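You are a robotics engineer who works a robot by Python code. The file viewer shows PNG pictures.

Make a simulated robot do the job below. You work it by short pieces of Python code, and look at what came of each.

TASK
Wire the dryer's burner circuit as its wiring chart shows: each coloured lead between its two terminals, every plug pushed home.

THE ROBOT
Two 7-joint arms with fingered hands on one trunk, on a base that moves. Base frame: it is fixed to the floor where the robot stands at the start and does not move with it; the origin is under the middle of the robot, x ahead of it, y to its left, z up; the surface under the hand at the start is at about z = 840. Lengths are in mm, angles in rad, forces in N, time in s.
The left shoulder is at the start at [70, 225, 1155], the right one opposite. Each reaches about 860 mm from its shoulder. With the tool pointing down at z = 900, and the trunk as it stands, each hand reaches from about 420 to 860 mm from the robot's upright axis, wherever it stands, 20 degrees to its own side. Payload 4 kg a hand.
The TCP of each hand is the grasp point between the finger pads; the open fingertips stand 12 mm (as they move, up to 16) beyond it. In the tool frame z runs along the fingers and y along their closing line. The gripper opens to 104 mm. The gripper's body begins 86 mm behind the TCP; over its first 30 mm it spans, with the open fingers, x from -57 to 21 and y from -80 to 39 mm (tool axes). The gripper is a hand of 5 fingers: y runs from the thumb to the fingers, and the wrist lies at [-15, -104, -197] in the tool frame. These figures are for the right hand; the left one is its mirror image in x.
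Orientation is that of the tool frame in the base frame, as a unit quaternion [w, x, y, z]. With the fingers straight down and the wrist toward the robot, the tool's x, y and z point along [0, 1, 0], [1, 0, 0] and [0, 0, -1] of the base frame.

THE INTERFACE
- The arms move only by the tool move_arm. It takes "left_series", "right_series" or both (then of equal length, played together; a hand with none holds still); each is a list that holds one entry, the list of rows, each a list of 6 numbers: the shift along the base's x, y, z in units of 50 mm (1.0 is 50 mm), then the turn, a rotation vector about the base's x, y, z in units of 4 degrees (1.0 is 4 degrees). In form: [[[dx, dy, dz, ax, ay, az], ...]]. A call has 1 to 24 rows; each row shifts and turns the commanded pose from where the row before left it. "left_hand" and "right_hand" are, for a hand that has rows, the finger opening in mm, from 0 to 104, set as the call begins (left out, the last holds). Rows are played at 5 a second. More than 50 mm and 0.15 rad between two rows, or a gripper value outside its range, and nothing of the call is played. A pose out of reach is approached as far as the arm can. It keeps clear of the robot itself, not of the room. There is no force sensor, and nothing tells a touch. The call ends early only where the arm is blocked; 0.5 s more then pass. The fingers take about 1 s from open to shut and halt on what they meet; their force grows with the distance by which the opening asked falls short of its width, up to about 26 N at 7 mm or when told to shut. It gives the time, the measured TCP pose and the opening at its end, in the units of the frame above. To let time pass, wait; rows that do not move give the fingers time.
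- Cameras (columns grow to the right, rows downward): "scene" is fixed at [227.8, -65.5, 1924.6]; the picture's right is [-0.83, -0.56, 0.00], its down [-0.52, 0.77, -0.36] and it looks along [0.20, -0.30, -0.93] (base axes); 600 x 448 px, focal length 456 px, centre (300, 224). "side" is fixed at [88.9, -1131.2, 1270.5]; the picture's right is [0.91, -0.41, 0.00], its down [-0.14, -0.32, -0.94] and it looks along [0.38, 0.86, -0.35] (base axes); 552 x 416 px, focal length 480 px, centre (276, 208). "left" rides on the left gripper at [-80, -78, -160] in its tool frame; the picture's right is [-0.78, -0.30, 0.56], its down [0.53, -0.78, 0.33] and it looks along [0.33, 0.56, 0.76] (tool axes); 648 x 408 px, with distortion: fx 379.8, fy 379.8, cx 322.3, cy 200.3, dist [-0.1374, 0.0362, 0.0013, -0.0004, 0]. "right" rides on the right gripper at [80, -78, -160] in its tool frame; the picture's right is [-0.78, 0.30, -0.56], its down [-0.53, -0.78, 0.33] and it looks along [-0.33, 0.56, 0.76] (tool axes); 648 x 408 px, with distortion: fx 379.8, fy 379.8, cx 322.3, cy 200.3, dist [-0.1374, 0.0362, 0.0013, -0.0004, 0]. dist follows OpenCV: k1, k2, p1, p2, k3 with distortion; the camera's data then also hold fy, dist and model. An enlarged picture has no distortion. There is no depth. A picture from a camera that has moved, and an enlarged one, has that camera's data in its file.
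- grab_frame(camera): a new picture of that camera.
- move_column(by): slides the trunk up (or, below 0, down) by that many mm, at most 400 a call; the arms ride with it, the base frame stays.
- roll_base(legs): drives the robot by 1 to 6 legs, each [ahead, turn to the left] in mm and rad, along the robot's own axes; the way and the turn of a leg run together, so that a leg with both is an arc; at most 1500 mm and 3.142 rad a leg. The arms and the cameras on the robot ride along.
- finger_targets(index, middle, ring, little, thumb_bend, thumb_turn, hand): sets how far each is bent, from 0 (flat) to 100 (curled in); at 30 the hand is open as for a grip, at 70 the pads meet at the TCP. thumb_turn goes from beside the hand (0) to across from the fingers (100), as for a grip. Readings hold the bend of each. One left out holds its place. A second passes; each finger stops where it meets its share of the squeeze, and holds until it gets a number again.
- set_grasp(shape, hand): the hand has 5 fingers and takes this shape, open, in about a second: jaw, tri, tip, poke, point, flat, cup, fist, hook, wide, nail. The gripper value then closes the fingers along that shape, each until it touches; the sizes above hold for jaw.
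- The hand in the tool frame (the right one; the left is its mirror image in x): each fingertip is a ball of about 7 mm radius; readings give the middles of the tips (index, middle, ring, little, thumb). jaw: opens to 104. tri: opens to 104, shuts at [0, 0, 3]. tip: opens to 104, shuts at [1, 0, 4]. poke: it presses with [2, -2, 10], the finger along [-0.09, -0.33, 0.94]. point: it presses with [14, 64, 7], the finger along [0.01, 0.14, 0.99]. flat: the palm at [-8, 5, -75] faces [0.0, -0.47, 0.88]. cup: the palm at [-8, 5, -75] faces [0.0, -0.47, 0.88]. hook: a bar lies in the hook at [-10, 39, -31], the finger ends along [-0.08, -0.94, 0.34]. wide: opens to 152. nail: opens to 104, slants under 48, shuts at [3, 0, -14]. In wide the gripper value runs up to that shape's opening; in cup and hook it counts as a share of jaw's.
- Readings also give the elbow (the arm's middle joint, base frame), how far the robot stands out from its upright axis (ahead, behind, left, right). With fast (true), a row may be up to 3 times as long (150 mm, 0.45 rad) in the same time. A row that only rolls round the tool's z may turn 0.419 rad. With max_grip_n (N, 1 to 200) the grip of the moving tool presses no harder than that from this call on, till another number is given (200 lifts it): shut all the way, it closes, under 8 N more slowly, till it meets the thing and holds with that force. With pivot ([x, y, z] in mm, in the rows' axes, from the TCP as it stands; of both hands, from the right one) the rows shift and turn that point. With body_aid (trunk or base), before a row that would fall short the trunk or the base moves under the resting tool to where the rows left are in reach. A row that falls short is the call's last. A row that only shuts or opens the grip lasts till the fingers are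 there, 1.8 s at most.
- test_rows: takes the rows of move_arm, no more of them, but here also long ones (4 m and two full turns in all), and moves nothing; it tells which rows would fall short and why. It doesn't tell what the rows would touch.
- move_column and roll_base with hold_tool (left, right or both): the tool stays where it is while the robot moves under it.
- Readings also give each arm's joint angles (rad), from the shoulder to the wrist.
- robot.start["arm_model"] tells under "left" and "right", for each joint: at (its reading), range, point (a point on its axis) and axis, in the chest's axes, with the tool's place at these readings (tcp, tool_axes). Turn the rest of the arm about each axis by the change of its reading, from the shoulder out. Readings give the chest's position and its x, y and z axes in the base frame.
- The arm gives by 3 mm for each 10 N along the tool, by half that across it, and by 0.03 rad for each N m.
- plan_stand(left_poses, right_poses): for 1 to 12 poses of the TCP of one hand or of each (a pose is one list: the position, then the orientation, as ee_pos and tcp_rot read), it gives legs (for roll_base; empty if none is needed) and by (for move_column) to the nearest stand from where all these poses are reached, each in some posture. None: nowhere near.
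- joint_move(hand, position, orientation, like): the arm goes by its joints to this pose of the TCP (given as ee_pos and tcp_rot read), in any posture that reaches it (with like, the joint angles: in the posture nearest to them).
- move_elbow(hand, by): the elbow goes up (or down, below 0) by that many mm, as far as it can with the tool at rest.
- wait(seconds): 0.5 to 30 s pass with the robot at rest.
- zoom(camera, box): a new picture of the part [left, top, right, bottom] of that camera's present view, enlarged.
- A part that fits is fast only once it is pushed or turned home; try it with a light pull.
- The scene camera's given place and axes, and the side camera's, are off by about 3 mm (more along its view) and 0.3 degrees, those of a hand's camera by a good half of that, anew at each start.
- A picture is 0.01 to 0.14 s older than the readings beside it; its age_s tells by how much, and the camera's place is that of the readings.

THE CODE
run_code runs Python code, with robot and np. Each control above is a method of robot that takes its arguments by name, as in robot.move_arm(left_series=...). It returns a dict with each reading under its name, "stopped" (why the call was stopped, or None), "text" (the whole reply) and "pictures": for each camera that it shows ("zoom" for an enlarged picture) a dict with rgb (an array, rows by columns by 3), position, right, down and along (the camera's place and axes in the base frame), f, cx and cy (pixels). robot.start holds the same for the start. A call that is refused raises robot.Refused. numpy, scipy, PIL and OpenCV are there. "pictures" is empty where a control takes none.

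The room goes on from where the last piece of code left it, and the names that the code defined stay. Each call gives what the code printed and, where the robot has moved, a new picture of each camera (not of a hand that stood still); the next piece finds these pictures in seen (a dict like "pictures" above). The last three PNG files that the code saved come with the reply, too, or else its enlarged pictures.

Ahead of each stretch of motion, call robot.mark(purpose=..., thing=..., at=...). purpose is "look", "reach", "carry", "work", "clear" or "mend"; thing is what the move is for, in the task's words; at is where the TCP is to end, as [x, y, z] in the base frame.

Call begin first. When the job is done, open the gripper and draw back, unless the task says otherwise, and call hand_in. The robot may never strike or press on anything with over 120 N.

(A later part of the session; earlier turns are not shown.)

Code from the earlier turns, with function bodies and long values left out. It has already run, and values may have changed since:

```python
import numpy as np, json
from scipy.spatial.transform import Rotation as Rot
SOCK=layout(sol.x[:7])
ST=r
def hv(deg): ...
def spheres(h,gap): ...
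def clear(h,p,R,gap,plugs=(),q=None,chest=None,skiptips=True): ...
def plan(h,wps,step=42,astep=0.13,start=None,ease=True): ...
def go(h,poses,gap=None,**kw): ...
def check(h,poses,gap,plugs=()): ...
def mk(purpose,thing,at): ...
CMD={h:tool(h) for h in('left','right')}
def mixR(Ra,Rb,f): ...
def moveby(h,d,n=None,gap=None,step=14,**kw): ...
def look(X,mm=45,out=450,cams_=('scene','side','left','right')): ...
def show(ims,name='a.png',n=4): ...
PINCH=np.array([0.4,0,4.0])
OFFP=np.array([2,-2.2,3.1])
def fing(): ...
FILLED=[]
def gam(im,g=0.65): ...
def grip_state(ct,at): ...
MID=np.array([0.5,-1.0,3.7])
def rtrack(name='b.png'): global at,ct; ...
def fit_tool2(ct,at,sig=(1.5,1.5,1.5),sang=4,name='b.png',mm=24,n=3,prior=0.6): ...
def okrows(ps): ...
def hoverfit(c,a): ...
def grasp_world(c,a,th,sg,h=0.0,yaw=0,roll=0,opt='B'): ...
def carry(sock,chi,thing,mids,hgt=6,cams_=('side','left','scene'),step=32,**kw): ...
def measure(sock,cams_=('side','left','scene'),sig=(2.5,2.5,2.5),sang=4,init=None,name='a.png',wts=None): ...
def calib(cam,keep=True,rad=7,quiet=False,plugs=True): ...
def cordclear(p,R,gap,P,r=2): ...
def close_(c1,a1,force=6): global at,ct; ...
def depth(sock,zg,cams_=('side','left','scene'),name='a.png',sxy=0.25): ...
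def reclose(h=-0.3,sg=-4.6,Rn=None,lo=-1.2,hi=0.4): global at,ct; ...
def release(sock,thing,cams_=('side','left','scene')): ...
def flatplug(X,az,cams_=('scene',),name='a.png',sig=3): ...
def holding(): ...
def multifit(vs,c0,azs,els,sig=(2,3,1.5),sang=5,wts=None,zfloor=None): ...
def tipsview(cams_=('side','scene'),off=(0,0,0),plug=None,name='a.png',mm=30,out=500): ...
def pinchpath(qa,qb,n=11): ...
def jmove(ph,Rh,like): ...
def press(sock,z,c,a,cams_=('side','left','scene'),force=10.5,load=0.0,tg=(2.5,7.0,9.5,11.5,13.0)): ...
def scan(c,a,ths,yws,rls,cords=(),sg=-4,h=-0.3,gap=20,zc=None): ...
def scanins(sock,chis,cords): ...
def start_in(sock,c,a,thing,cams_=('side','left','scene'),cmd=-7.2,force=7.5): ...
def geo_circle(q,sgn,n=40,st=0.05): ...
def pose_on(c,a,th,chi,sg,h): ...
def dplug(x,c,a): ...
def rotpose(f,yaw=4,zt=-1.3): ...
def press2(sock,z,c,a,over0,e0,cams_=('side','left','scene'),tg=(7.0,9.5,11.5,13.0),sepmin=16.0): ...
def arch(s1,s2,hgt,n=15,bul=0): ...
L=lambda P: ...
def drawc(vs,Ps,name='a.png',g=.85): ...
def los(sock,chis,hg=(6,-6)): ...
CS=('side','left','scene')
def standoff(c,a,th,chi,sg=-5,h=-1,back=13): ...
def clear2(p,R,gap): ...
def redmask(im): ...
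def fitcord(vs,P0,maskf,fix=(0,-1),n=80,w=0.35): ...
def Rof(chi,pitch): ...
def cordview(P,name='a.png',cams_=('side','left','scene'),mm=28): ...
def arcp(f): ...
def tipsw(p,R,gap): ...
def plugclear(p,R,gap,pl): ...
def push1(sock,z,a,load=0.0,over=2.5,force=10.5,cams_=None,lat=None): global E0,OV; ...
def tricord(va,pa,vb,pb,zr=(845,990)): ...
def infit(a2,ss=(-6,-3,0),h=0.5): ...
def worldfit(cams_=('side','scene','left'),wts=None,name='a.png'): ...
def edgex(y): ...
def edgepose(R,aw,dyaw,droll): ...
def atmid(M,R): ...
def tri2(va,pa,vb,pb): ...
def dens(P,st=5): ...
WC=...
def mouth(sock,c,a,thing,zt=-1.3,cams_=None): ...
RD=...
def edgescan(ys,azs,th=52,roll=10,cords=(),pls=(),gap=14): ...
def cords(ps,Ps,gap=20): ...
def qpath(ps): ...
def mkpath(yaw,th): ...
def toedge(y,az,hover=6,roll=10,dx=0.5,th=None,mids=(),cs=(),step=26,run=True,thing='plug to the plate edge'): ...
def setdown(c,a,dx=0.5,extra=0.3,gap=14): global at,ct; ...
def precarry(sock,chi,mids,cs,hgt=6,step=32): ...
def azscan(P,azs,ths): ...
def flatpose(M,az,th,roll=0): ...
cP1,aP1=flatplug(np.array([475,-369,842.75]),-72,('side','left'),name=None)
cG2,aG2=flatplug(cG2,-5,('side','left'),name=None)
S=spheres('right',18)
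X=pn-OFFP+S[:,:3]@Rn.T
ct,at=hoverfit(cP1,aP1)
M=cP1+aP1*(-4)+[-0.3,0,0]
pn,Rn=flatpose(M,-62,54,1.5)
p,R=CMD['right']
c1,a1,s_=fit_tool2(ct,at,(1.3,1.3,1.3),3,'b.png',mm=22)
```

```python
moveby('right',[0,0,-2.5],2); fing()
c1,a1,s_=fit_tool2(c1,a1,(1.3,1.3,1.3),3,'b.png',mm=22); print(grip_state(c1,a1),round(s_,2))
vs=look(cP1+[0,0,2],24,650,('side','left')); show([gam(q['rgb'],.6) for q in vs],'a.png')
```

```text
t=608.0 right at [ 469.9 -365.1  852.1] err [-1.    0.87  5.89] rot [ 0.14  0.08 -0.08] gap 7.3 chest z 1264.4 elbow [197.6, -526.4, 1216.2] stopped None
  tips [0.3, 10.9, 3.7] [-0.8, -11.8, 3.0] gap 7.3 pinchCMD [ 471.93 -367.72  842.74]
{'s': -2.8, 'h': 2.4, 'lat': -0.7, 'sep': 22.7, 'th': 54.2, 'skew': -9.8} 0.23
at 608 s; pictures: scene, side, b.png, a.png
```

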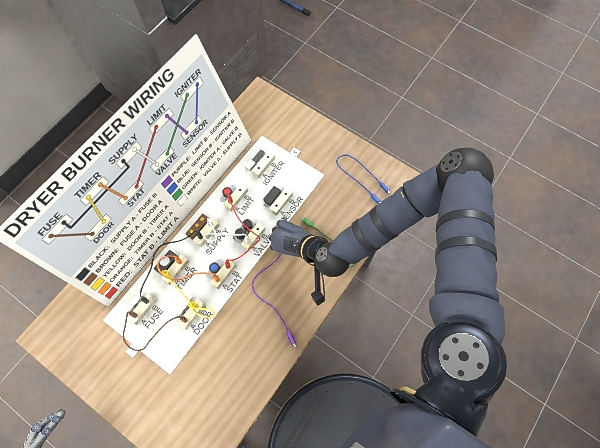

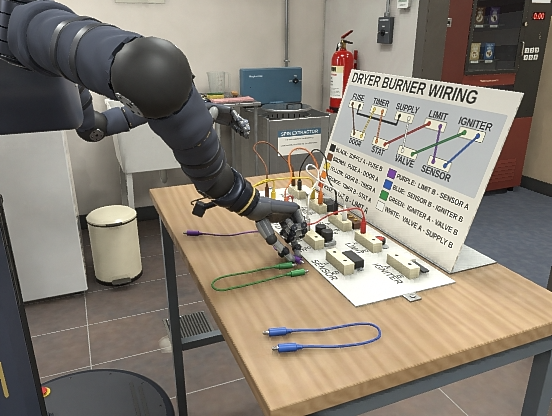

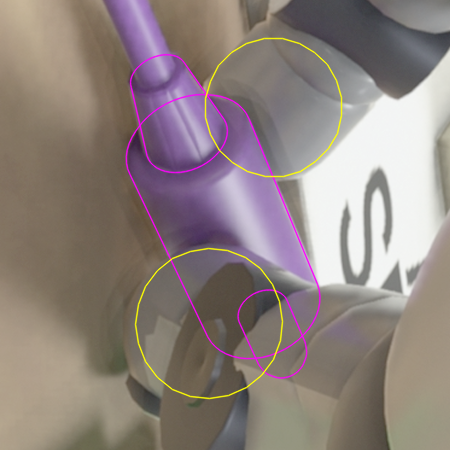

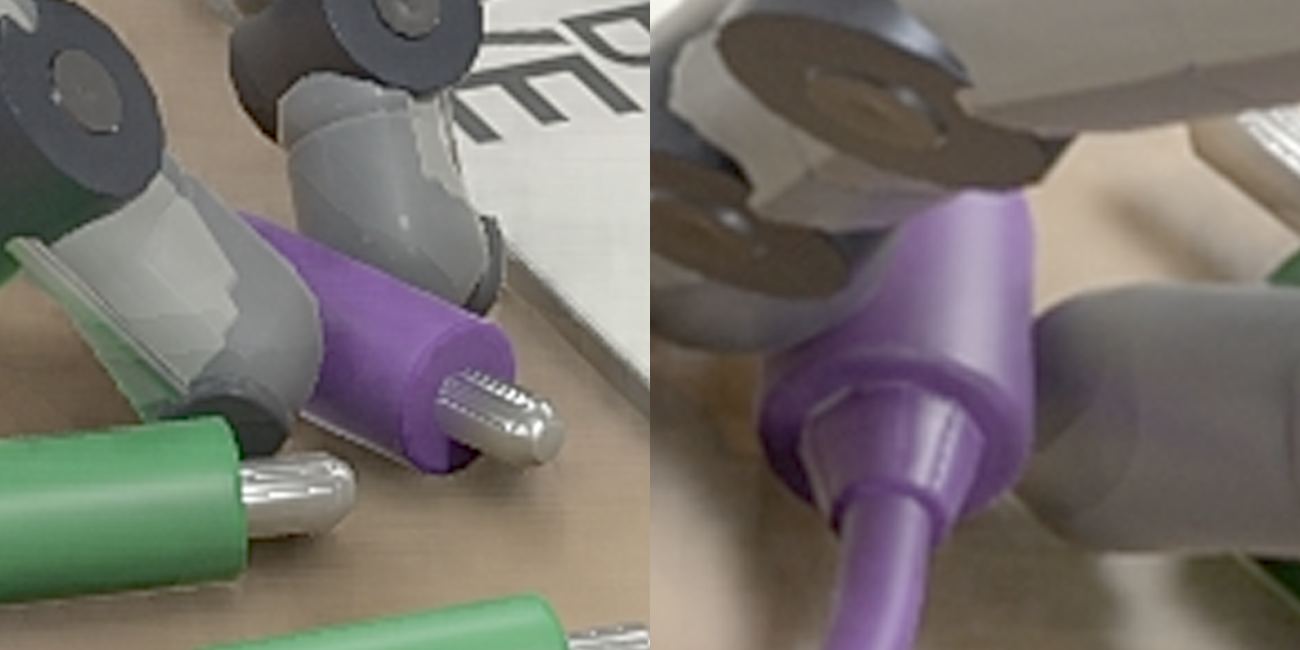

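```python
ct,at=c1,a1; g=grip_state(ct,at)
cG1,aG1=flatplug(np.array([438,-385,842.75]),-12,('scene','side'),name='a.png'); GP=[(cG1,aG1),(cG2,aG2)]
for y in (-368,-376,-384):
  for az in (-58,-48):
    p,R=flatpose((edgex(y)+0.5,y,846),az,47,11); cl=clear('right',p-OFFP,R,14,FILLED)
    print(y,az,cl['table'],cl['blocks'],cordclear(p-OFFP,R,14,RD),[plugclear(p-OFFP,R,14,q) for q in GP])
```

```text
plug [ 441.   -385.43  842.75] az -12.6 el 0.0 0.15
-368 -58 (8.8, 4) (5.7, 1) (8.8, 2) [(6.4, 4), (34.8, 4)]
-368 -48 (8.8, 4) (10.5, 1) (15.2, 2) [(3.6, 4), (29.7, 4)]
-376 -58 (8.8, 4) (6.4, 1) (14.0, 2) [(1.6, 4), (27.1, 4)]
-376 -48 (8.8, 4) (10.7, 1) (20.0, 2) [(0.8, 4), (22.1, 4)]
-384 -58 (8.8, 4) (7.6, 1) (19.9, 2) [(-0.2, 4), (19.6, 4)]
-384 -48 (8.8, 4) (12.9, 1) (25.7, 2) [(0.8, 4), (14.7, 4)]
at 608 s; pictures: a.png
```

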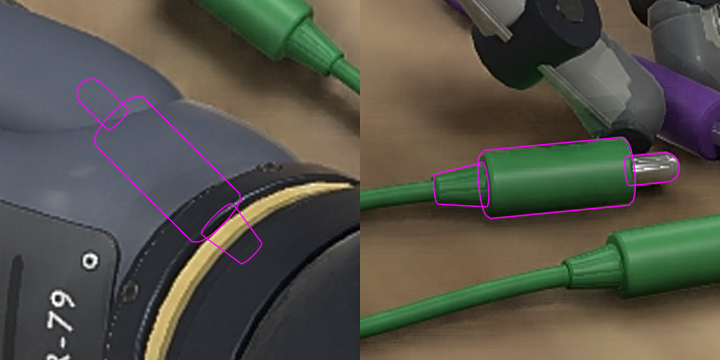

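```python
p,R=CMD['right']; Mt=ct+at*g['s']; _,R2=grasp_world(np.zeros(3),hv(-50),49,0,roll=10)
M0=cP1+aP1*g['s']; M2=np.array([edgex(-370)+1.2,-370,846.5])
def viaM(M,R): return np.array(M,float)+OFFP-R@Mt,R
ps=[(p+[0,0,5.0],R),viaM(M0+[0,0,4],R),viaM(M0*0.8+M2*0.2+[0,0,8],mixR(R,R2,0.25)),viaM(M0*0.45+M2*0.55+[0,0,7.5],mixR(R,R2,0.6)),viaM(M0*0.1+M2*0.9+[0,0,5],mixR(R,R2,0.9)),viaM(M2+[0,0,2.2],R2),viaM(M2+[0,0,0.3],R2)]
print([np.round(q[0]-p,1) for q in ps]); print(check('right',ps,12,FILLED),cords(ps,(RD,),12))
if okrows(ps):
    mk('carry','purple plug to the plate edge',ps[-1][0]); go('right',ps,gap=0,max_grip_n=4.5); fing()
    ct,at,s_=fit_tool2(ct,at,(1.5,1.5,1.5),5,'b.png',mm=22); g=grip_state(ct,at); print(g,round(s_,2))
    calib('left'); c,a=worldfit(('side','left'),wts=[1,1]); print(edgex(c[1]))
```

```text
[array([0., 0., 5.]), array([ 0.3, -1. ,  8.6]), array([ 4.7, -1.6, 13.4]), array([12.7, -2.8, 14.1]), array([20.7, -4. , 12.9]), array([22.9, -4.4, 10.4]), array([22.9, -4.4,  8.5])]
(7, 0.47, {'table': (7.3, 1, 0), 'chart': (198.0, 1, 6), 'blocks': (7.7, 1, 5), 'plugs': (34.1, 2, 5)}) [(12.8, 4)]
t=609.6 right at [ 494.8 -371.4  856.1] err [ 0.96 -1.07  1.36] rot [-0.06  0.24 -0.06] gap 7.3 chest z 1264.3 elbow [176.2, -533.5, 1211.9] stopped None
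  tips [0.3, 10.9, 3.7] [-0.4, -12.1, 3.1] gap 7.3 pinchCMD [ 495.77 -371.74  851.51]
{'s': -2.7, 'h': 3.3, 'lat': 0.1, 'sep': 23.0, 'th': 51.2, 'skew': -8.6} 0.24
calib left [ 0.09 -0.06 -0.13 -0.02 -0.    0.  ] {'LIMIT B': 0.1, 'IGNITER B': 0.0, 'SENSOR A': 0.1, 'SENSOR B': 0.0, 'FUSE A*': 0.3, 'DOOR A*': 0.2, 'SUPPLY A*': 0.1, 'FUSE B*': 0.4, 'TIMER A*': 1.0, 'STAT A*': 0.2, 'TIMER B*': 0.5}
world [ 497.09 -373.85  846.83] az -57.9 el -0.5 d [ 1.71 -2.05  0.91] 0.22
492.25732841332876
at 610 s; pictures: scene, right, side, b.png, a.png
```

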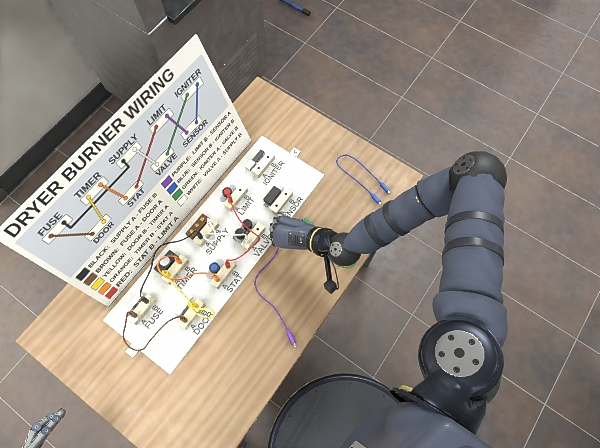

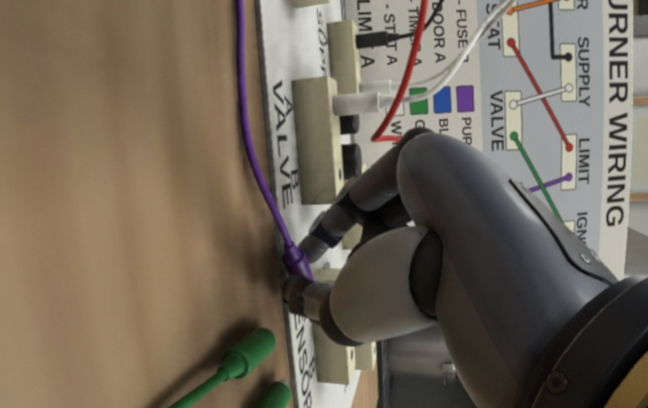

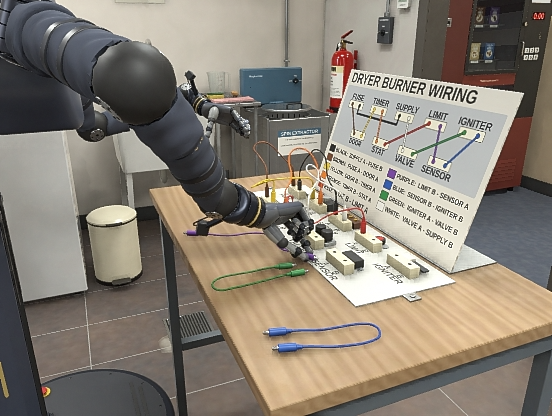

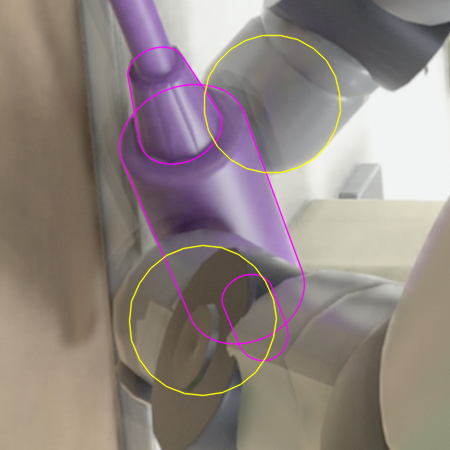

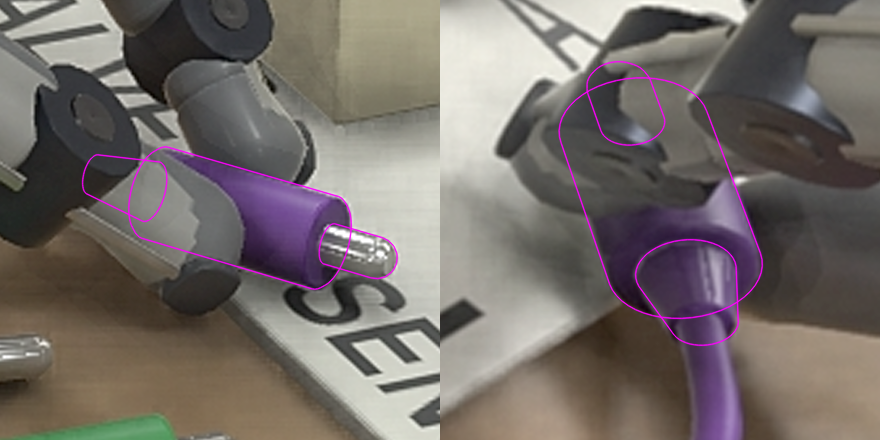

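```python
mk('reach','purple plug, deeper pinch',CMD['right'][0]-[0,0,4])
moveby('right',[0,0,0],1,gap=14.5); fing()
ct,at,s_=fit_tool2(ct,at,(1.3,1.3,1.3),4,'b.png',mm=24); g=grip_state(ct,at); print(g)
p,R=CMD['right']; cw=p+R@ct; aw=R@at; print('plug el',np.degrees(np.arcsin(aw[2])))
_,Rn=grasp_world(np.zeros(3),hv(-52),46,0,roll=10.5)
dw=np.cross(Rn[:,1],aw); dw*=np.sign(dw@Rn[:,2])/np.linalg.norm(dw)
p1=cw+aw*(-5.3)+dw*0.9-Rn@MID
go('right',plan('right',[(p1,Rn)],step=3,astep=0.05,ease=False)); fing()
c1,a1,s_=fit_tool2(Rn.T@(cw-p1),Rn.T@aw,(1,1,1),2,'b.png',n=2); print('astride',grip_state(c1,a1),round(s_,2))
vs=look(c+[0,0,0],26,650,('side','left')); show([gam(q['rgb'],.6) for q in vs],'a.png')
```

```text
t=610.5 right at [ 493.9 -370.1  854.6] err [ 0.06  0.23 -0.14] rot [-0.1   0.43 -0.07] gap 12.8 chest z 1264.2 elbow [174.6, -534.8, 1210.7] stopped None
  tips [1.1, 14.3, 4.2] [0.2, -14.6, 3.1] gap 12.8 pinchCMD [ 495.77 -371.74  851.51]
{'s': -3.0, 'h': 1.1, 'lat': -0.2, 'sep': 28.9, 'th': 52.4, 'skew': -15.3}
plug el 0.5930994340175684
t=611.4 right at [ 493.4 -367.4  853. ] err [-0.86 -0.35  0.19] rot [ 0.23  0.36 -0.01] gap 14.0 chest z 1264.3 elbow [184.7, -528.4, 1200.2] stopped None
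  tips [1.0, 15.3, 3.6] [-2.2, -14.8, 3.1] gap 14.0 pinchCMD [ 496.25 -368.66  849.7 ]
astride {'s': -4.9, 'h': 0.2, 'lat': -2.4, 'sep': 30.3, 'th': 48.4, 'skew': -12.7} 0.25
at 611 s; pictures: scene, right, side, b.png, a.png
```

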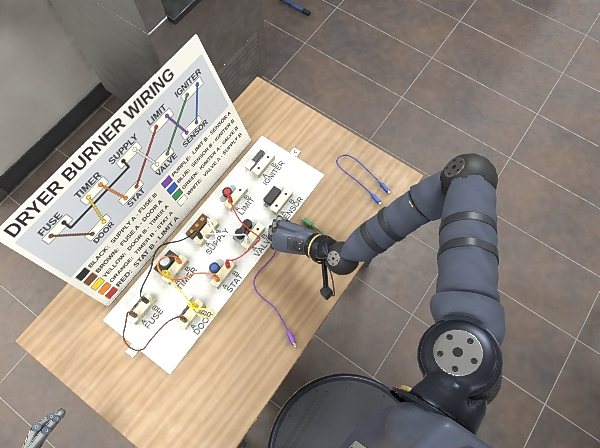

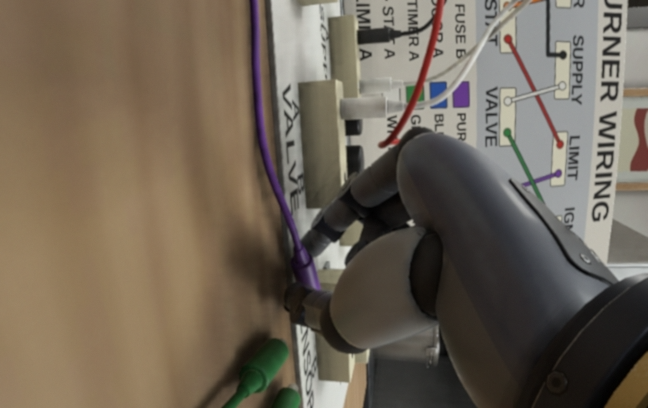

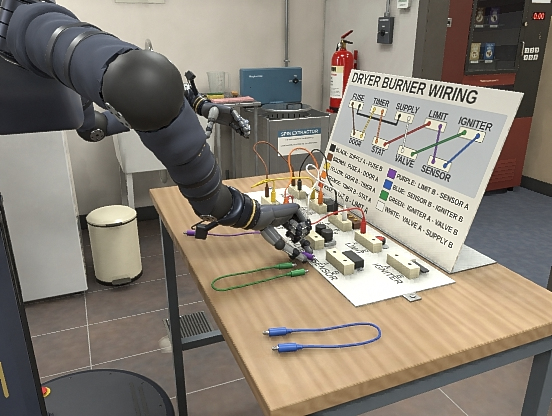

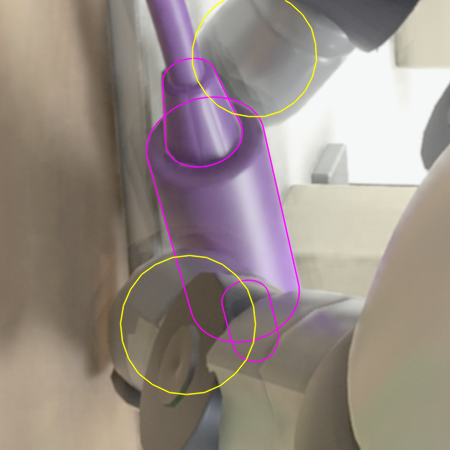

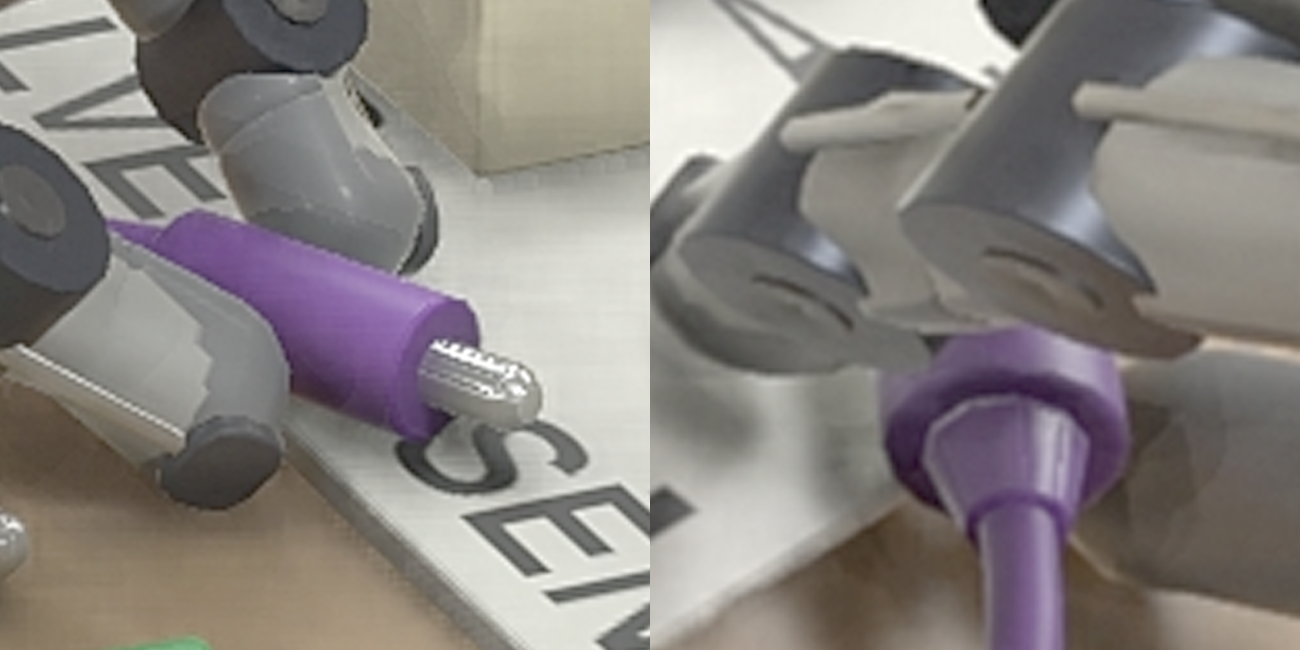

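```python
moveby('right',[0,0,-1.2],1)
g=close_(c1+CMD['right'][1].T@np.array([0,0,0.7]),a1,5.5); print(ct+at*g['s'])
vs=look(c+[0,0,0],26,650,('side','left')); show([gam(q['rgb'],.6) for q in vs],'a.png')
```

```text
t=612.1 right at [ 493.2 -366.9  853. ] err [-1.06  0.15  1.39] rot [ 0.12  0.26 -0.18] gap 15.2 chest z 1264.3 elbow [186.2, -526.3, 1204.7] stopped None
t=613.4 right at [ 492.7 -366.6  852.5] err [-1.56  0.45  0.89] rot [ 0.21  0.21 -0.14] gap 6.8 chest z 1264.2 elbow [186.2, -526.3, 1204.7] stopped None
  tips [0.7, 12.1, 3.9] [-0.9, -11.4, 2.3] gap 6.8 pinchCMD [ 496.25 -368.66  848.5 ]
closed {'s': -4.8, 'h': -0.3, 'lat': -0.4, 'sep': 23.6, 'th': 46.6, 'skew': -6.4} 0.24
[-0.29  0.51  2.94]
at 613 s; pictures: scene, right, side, b.png, a.png
```

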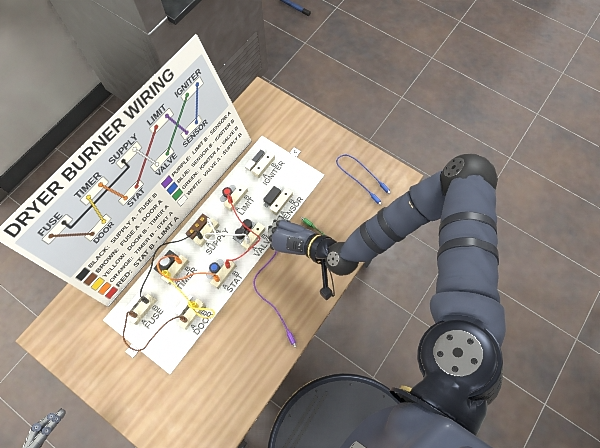

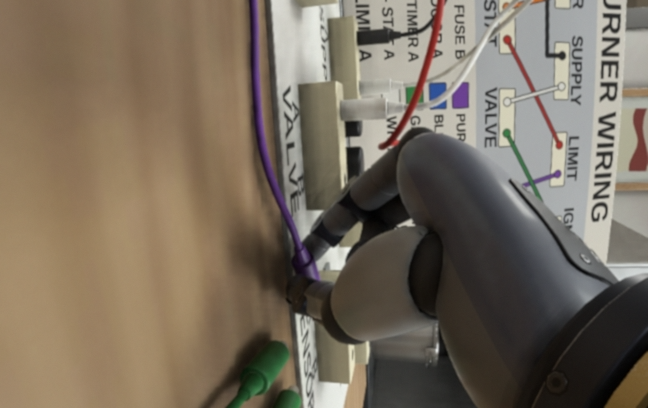

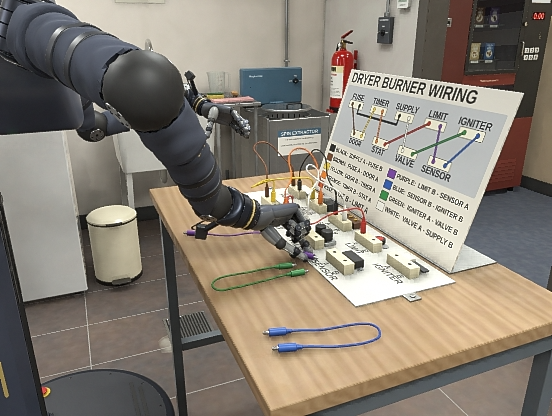

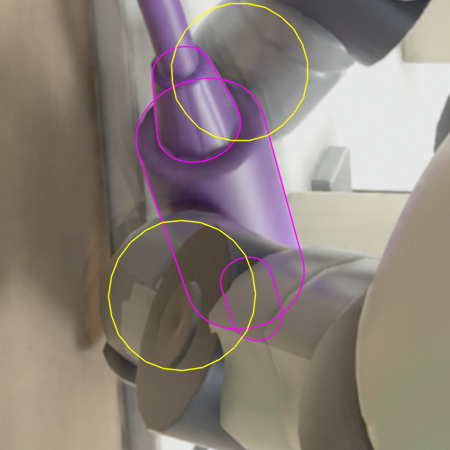

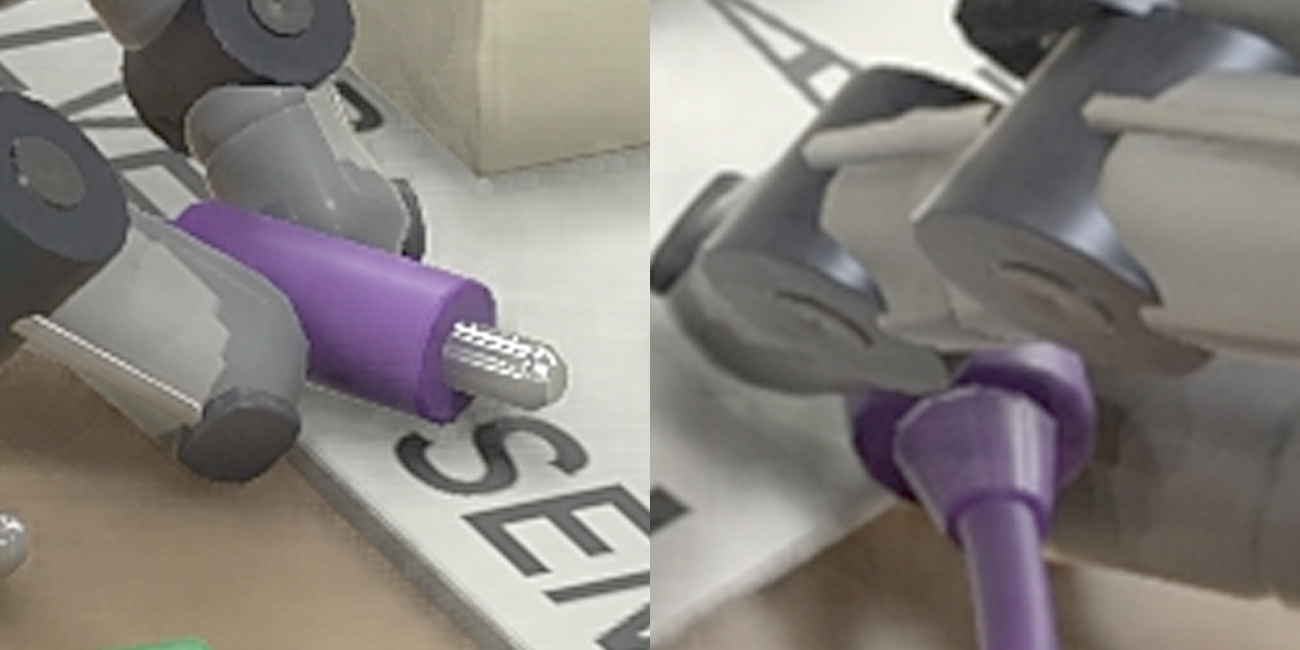

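```python
INH=(ct,at); TH=g['th']; p0,R0=CMD['right']; P0=p0+R0@PINCH; sock='SENSOR A'
scanins(sock,(70,80,90),(RD,))
mids=[(P0+[-2,-6,12],0.03),(np.array([494,-396,886.]),0.35),(np.array([510,-404,906.]),0.72)]
ps=precarry(sock,82,mids,(RD,WC),step=24)
```

```text
70 0.83 blk (5.2, 13) plg (87.7, 1) chart (151.3, 1) [(82.2, 3)]
80 0.86 blk (5.2, 13) plg (83.1, 1) chart (149.6, 8) [(83.2, 1)]
90 0.74 blk (3.7, 13) plg (79.1, 1) chart (144.2, 8) [(78.6, 1)]
(17, 0.54, {'table': (21.2, 4, 0), 'chart': (153.3, 8, 16), 'blocks': (8.0, 1, 0), 'plugs': (35.2, 2, 0)}) [(12.5, 0), (45.8, 0)]
[ 1.    1.31 -1.68  1.35  0.21  0.48  2.03]
pin {'table': 18.5, 'chart': 180.8, 'blocks': 6.0, 'plugs': 104.1} [93, 122]
at 613 s; pictures: none, as the robot has not moved
```

```python
r_=carry(sock,82,'purple plug to SENSOR A',mids,hgt=6,cams_=CS,step=24)
c,a=r_; print(np.round(ST['right_joint angles'],2))
ct,at,s_=fit_tool2(ct,at,(1.2,1.2,1.2),5,'b.png',mm=22); print(grip_state(ct,at),round(s_,2))
```

```text
at home {'table': (37.6, 13), 'chart': (148.5, 8), 'blocks': (11.6, 13), 'plugs': (82.3, 1)}
(17, 0.54, {'table': (21.2, 4, 0), 'chart': (153.3, 8, 16), 'blocks': (8.0, 1, 0), 'plugs': (35.2, 2, 0)})
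t=617.1 right at [ 537.  -409.1  901.2] err [-0.01  2.02 -0.3 ] rot [ 0.25 -0.11  0.27] gap 5.9 chest z 1264.7 elbow [152.2, -537.1, 1198.3] stopped None
  tips [1.4, 10.8, 4.2] [-0.6, -11.9, 3.0] gap 5.9 pinchCMD [ 537.73 -408.01  899.05]
calib left [-0.05 -0.15 -0.16  0.01 -0.01  0.  ] {'LIMIT B': 0.1, 'IGNITER B': 0.0, 'SENSOR A': 0.1, 'FUSE A*': 0.3, 'DOOR A*': 0.2, 'SUPPLY A*': 0.1, 'FUSE B*': 0.4, 'TIMER A*': 0.9, 'STAT A*': 0.2, 'TIMER B*': 0.5}
tip-socket [ 1.41 -3.94  4.77] lean deg (tip toward x,y) [ 2.01 -8.87] score 0.24
[ 0.88  1.31 -1.52  1.35  0.11  0.48  2.09]
{'s': -5.6, 'h': -0.3, 'lat': -1.0, 'sep': 22.8, 'th': 56.6, 'skew': -5.3} 0.27
at 619 s; pictures: scene, right, side, a.png, b.png
```

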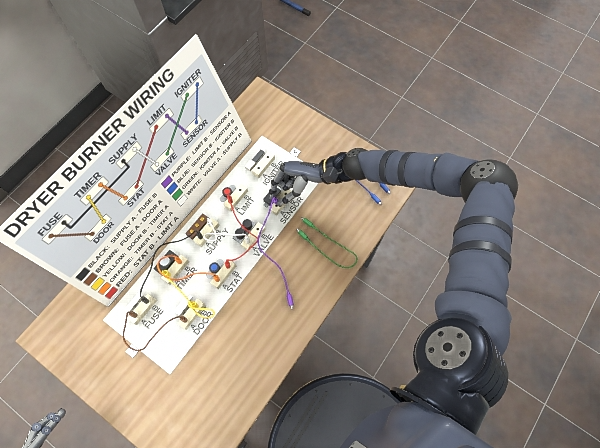

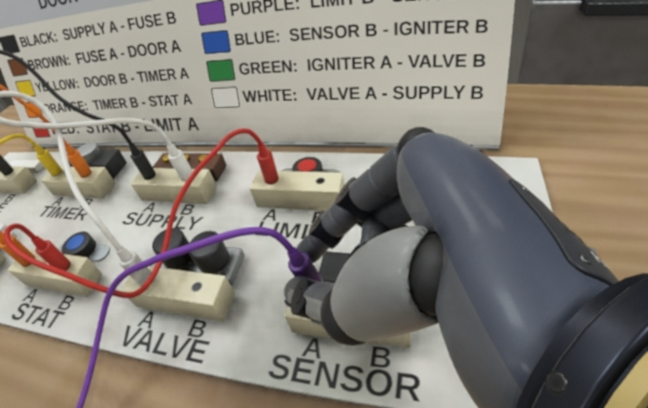

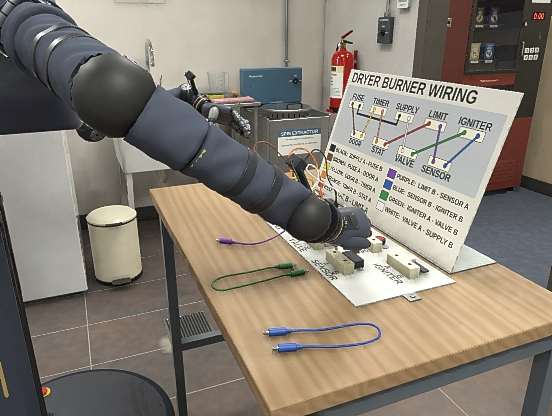

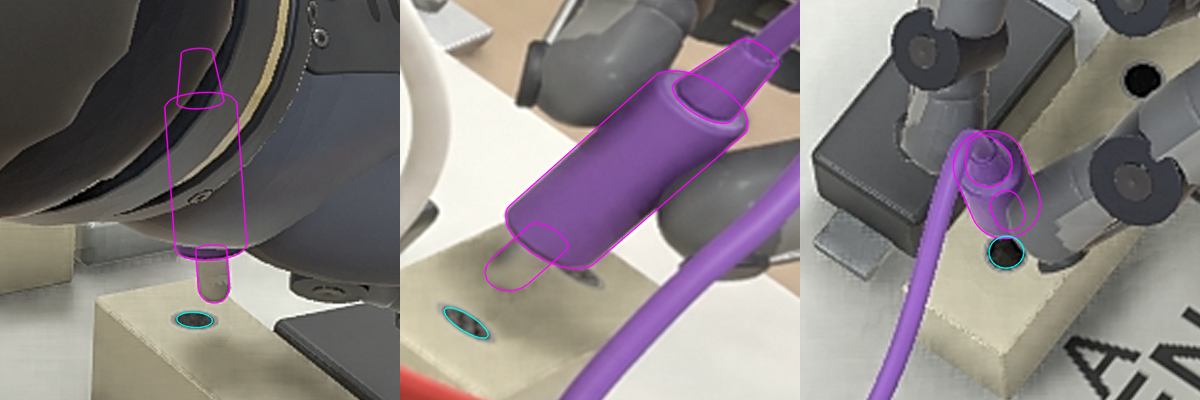

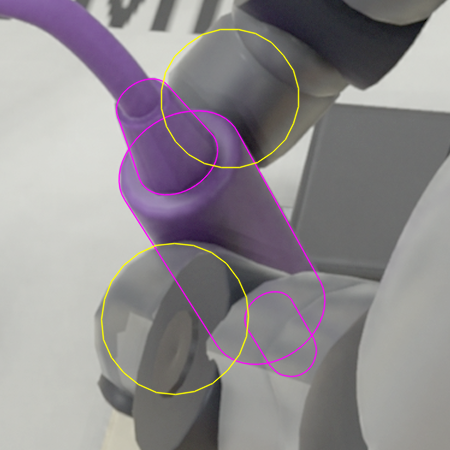

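```python
SKIP=[sock]
tip=c+a*22.3; p,R=CMD['right']; at_=np.array([0,a[1]*0.85,-1.]); at_/=np.linalg.norm(at_)
Q=Rot.from_rotvec(np.cross(a,at_)).as_matrix()
pn=SOCK[sock]+[0,0,1.8]+Q@(p-OFFP-tip)+OFFP; Rn=Q@R
go('right',plan('right',[(pn,Rn)],step=3,astep=0.05,ease=False)); fing()
c,a=measure(sock,CS,init=(SOCK[sock]+[0,0,1.8]-at_*22.3,at_),sig=(1.5,1.5,1.5),sang=2.5)
```

```text
t=619.6 right at [ 536.5 -408.6  897.1] err [-0.17 -0.68 -1.53] rot [0.13 0.33 0.27] gap 5.8 chest z 1264.7 elbow [156.0, -535.7, 1197.4] stopped None
  tips [1.4, 10.8, 4.2] [-0.6, -11.9, 3.0] gap 5.8 pinchCMD [ 537.31 -404.75  896.25]
tip-socket [ 0.05 -0.64  0.53] lean deg (tip toward x,y) [ 0.28 -8.2 ] score 0.23
at 620 s; pictures: scene, right, side, a.png
```

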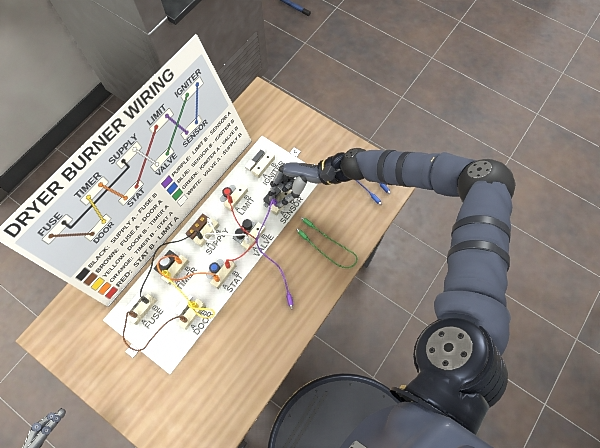

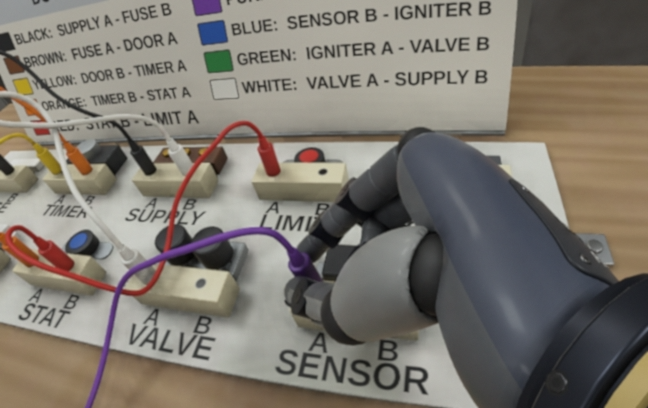

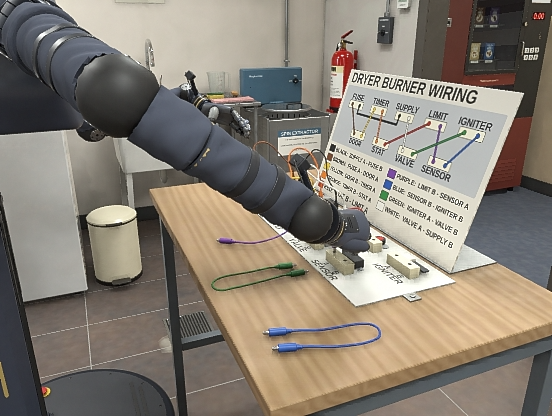

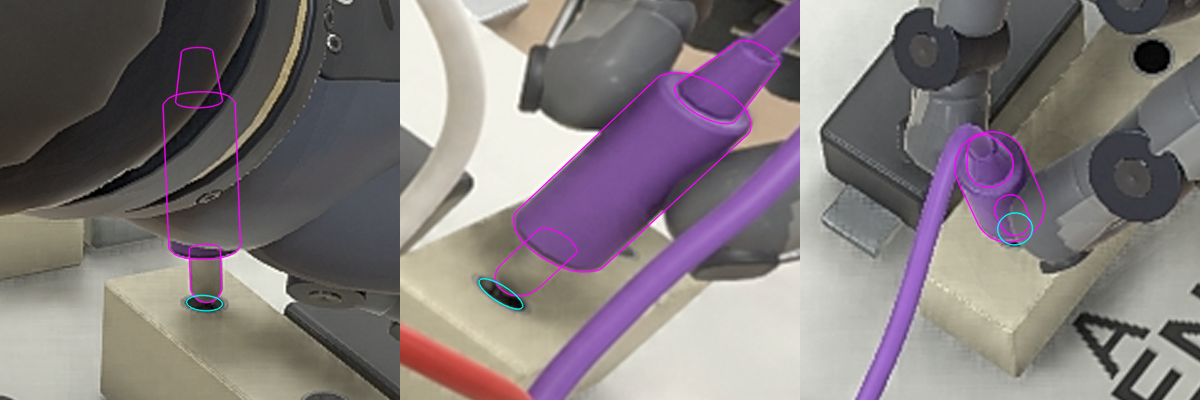

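```python
p,R=CMD['right']; mk('work','purple plug into SENSOR A',p+[0,-4,-11])
go('right',[(p+[0,0.7,-1.5],R),(p+[0,0.6,-3.6],R)]); fing()
c,a=measure(sock,CS,init=(SOCK[sock]+[0,0,-2.5]-a*22.3,a),sig=(0.8,0.8,1.5),sang=2.5)
```

```text
t=620.7 right at [ 535.3 -407.5  895.9] err [-1.37 -0.18  0.87] rot [0.09 0.3  0.35] gap 5.8 chest z 1264.7 elbow [156.4, -539.6, 1194.9] stopped None
  tips [1.4, 10.8, 4.2] [-0.6, -11.9, 3.0] gap 5.8 pinchCMD [ 537.31 -404.15  892.65]
tip-socket [ 0.19  0.17 -1.03] lean deg (tip toward x,y) [ 0.12 -9.18] score 0.22
at 621 s; pictures: scene, side, a.png
```

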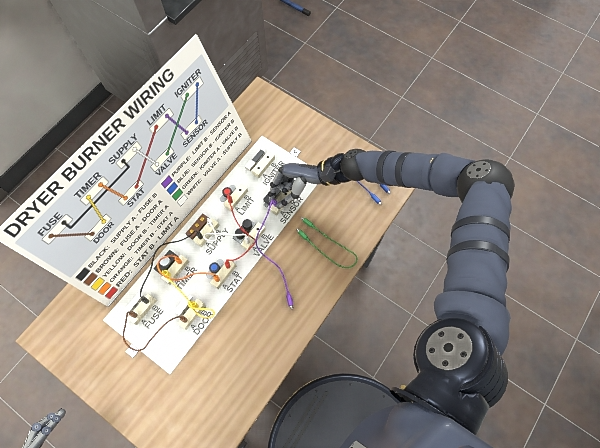

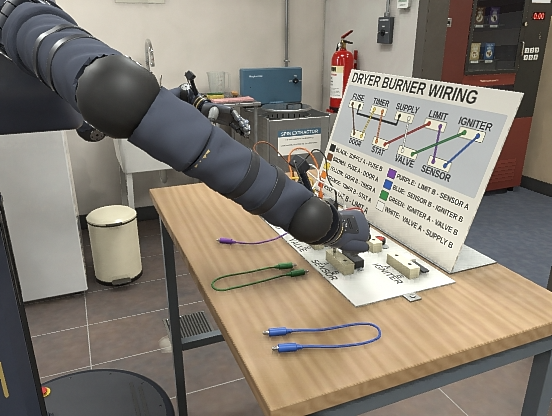

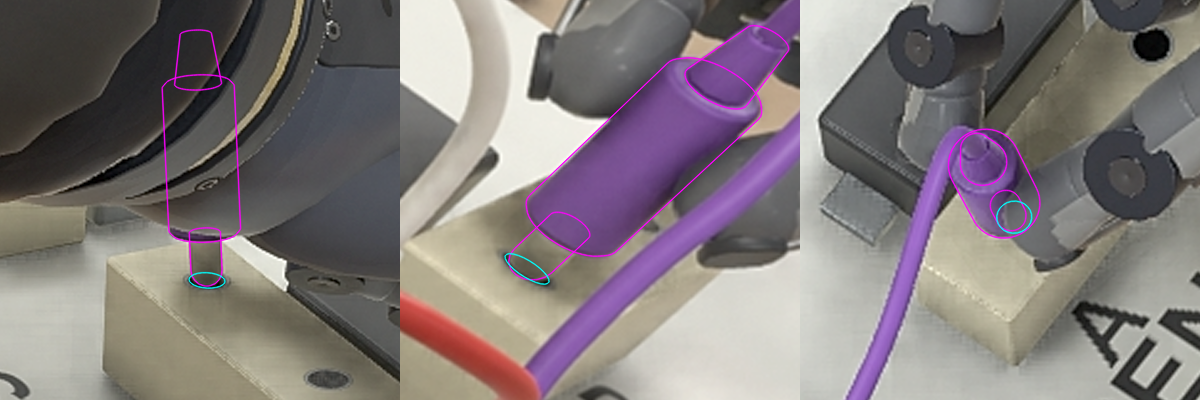

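```python
p,R=CMD['right']
go('right',[(p+[0,-0.6,-1.8],R),(p+[0,-2.2,-2.7],R),(p+[0,-4.0,-3.3],R)]); fing()
a0=np.array([0,-0.05,-1.]); c,a=measure(sock,CS,init=(SOCK[sock]+[0,0,-3.8]-a0*22.3,a0),sig=(0.8,0.8,1.5),sang=3.5); rtrack(); print(grip_state(ct,at))
```

```text
t=621.8 right at [ 535.4 -410.2  891.9] err [-1.27  1.12  0.17] rot [0.13 0.33 0.27] gap 9.0 chest z 1264.7 elbow [158.5, -536.1, 1193.2] stopped None
  tips [1.4, 11.4, 3.4] [-0.3, -11.8, 3.0] gap 9.0 pinchCMD [ 537.31 -408.15  889.35]
tip-socket [-0.   -0.19 -1.71] lean deg (tip toward x,y) [ 1.21 -2.92] score 0.18
  in-hand shift [0.87 0.36 0.26] turn 3.9 th 53.4 score 0.26
{'s': -5.3, 'h': 0.3, 'lat': -1.0, 'sep': 23.3, 'th': 53.4, 'skew': -7.7}
at 622 s; pictures: scene, right, side, a.png, b.png
```

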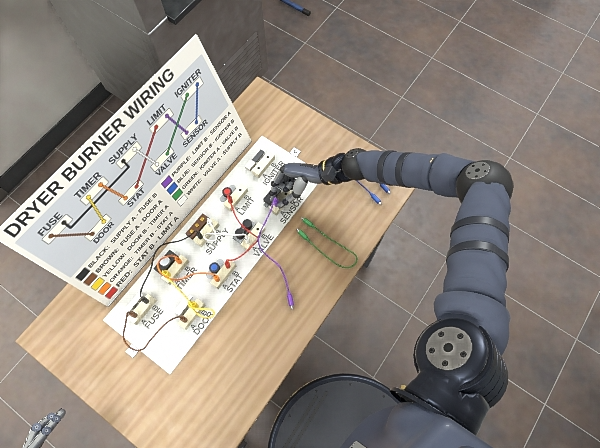

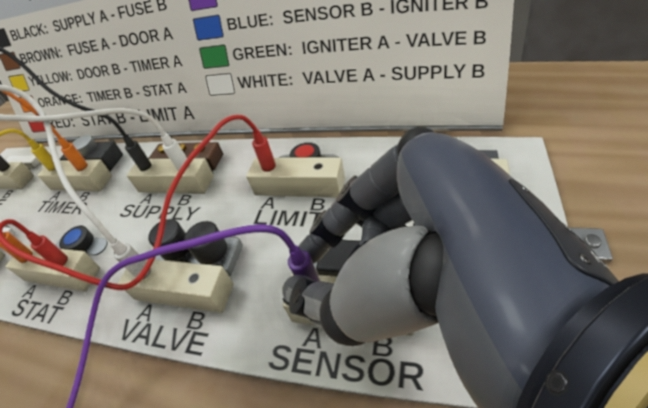

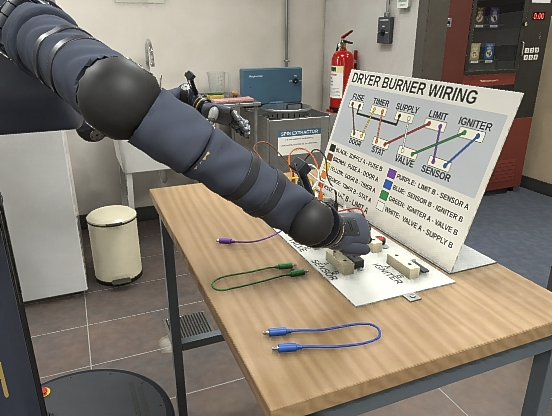

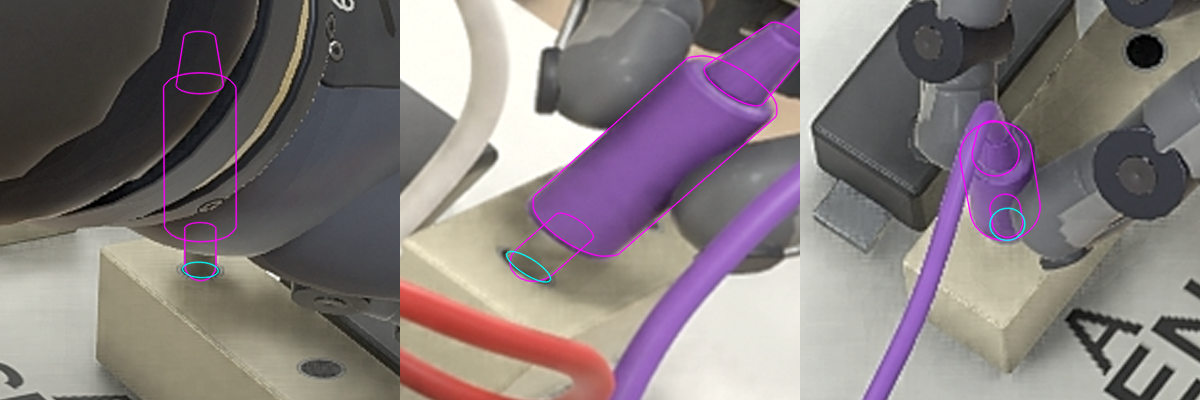

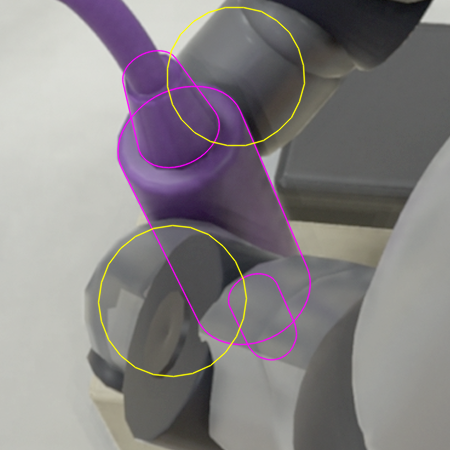

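```python
z,c,a=push1(sock,-1.8,a,load=2.0,over=1.0,lat=np.array([0.4,-0.4]))
calib('left'); z,c,a=depth(sock,z,CS)
```

```text
t=622.8 right at [ 535.1 -413.1  889.7] err [-1.97 -1.38  4.72] rot [0.28 0.07 0.43] gap 6.2 chest z 1265.4 elbow [157.3, -536.4, 1192.7] stopped None
  tips [3.2, 9.8, 4.4] [0.8, -10.8, 2.5] gap 6.2 pinchCMD [ 537.71 -408.55  882.6 ]
depth: tip-socket [ 0.45  0.06 -5.1 ] lean [0.58 1.68] score 0.14
  in-hand shift [1.32 0.89 0.22] turn 1.5 th 52.8 score 0.21
{'s': -5.3, 'h': -0.0, 'lat': 0.3, 'sep': 20.8, 'th': 52.8, 'skew': -6.2}
calib left [-0.56  0.6   0.21 -0.05  0.01 -0.02] {'LIMIT B': 0.1, 'IGNITER B': 0.1, 'FUSE A*': 0.3, 'DOOR A*': 0.2, 'SUPPLY A*': 0.2, 'FUSE B*': 0.4, 'TIMER A*': 0.9, 'STAT A*': 0.2, 'TIMER B*': 0.5}
depth: tip-socket [-0.06 -0.09 -4.21] lean [1.21 0.44] score 0.14
at 623 s; pictures: scene, right, side, b.png, a.png
```

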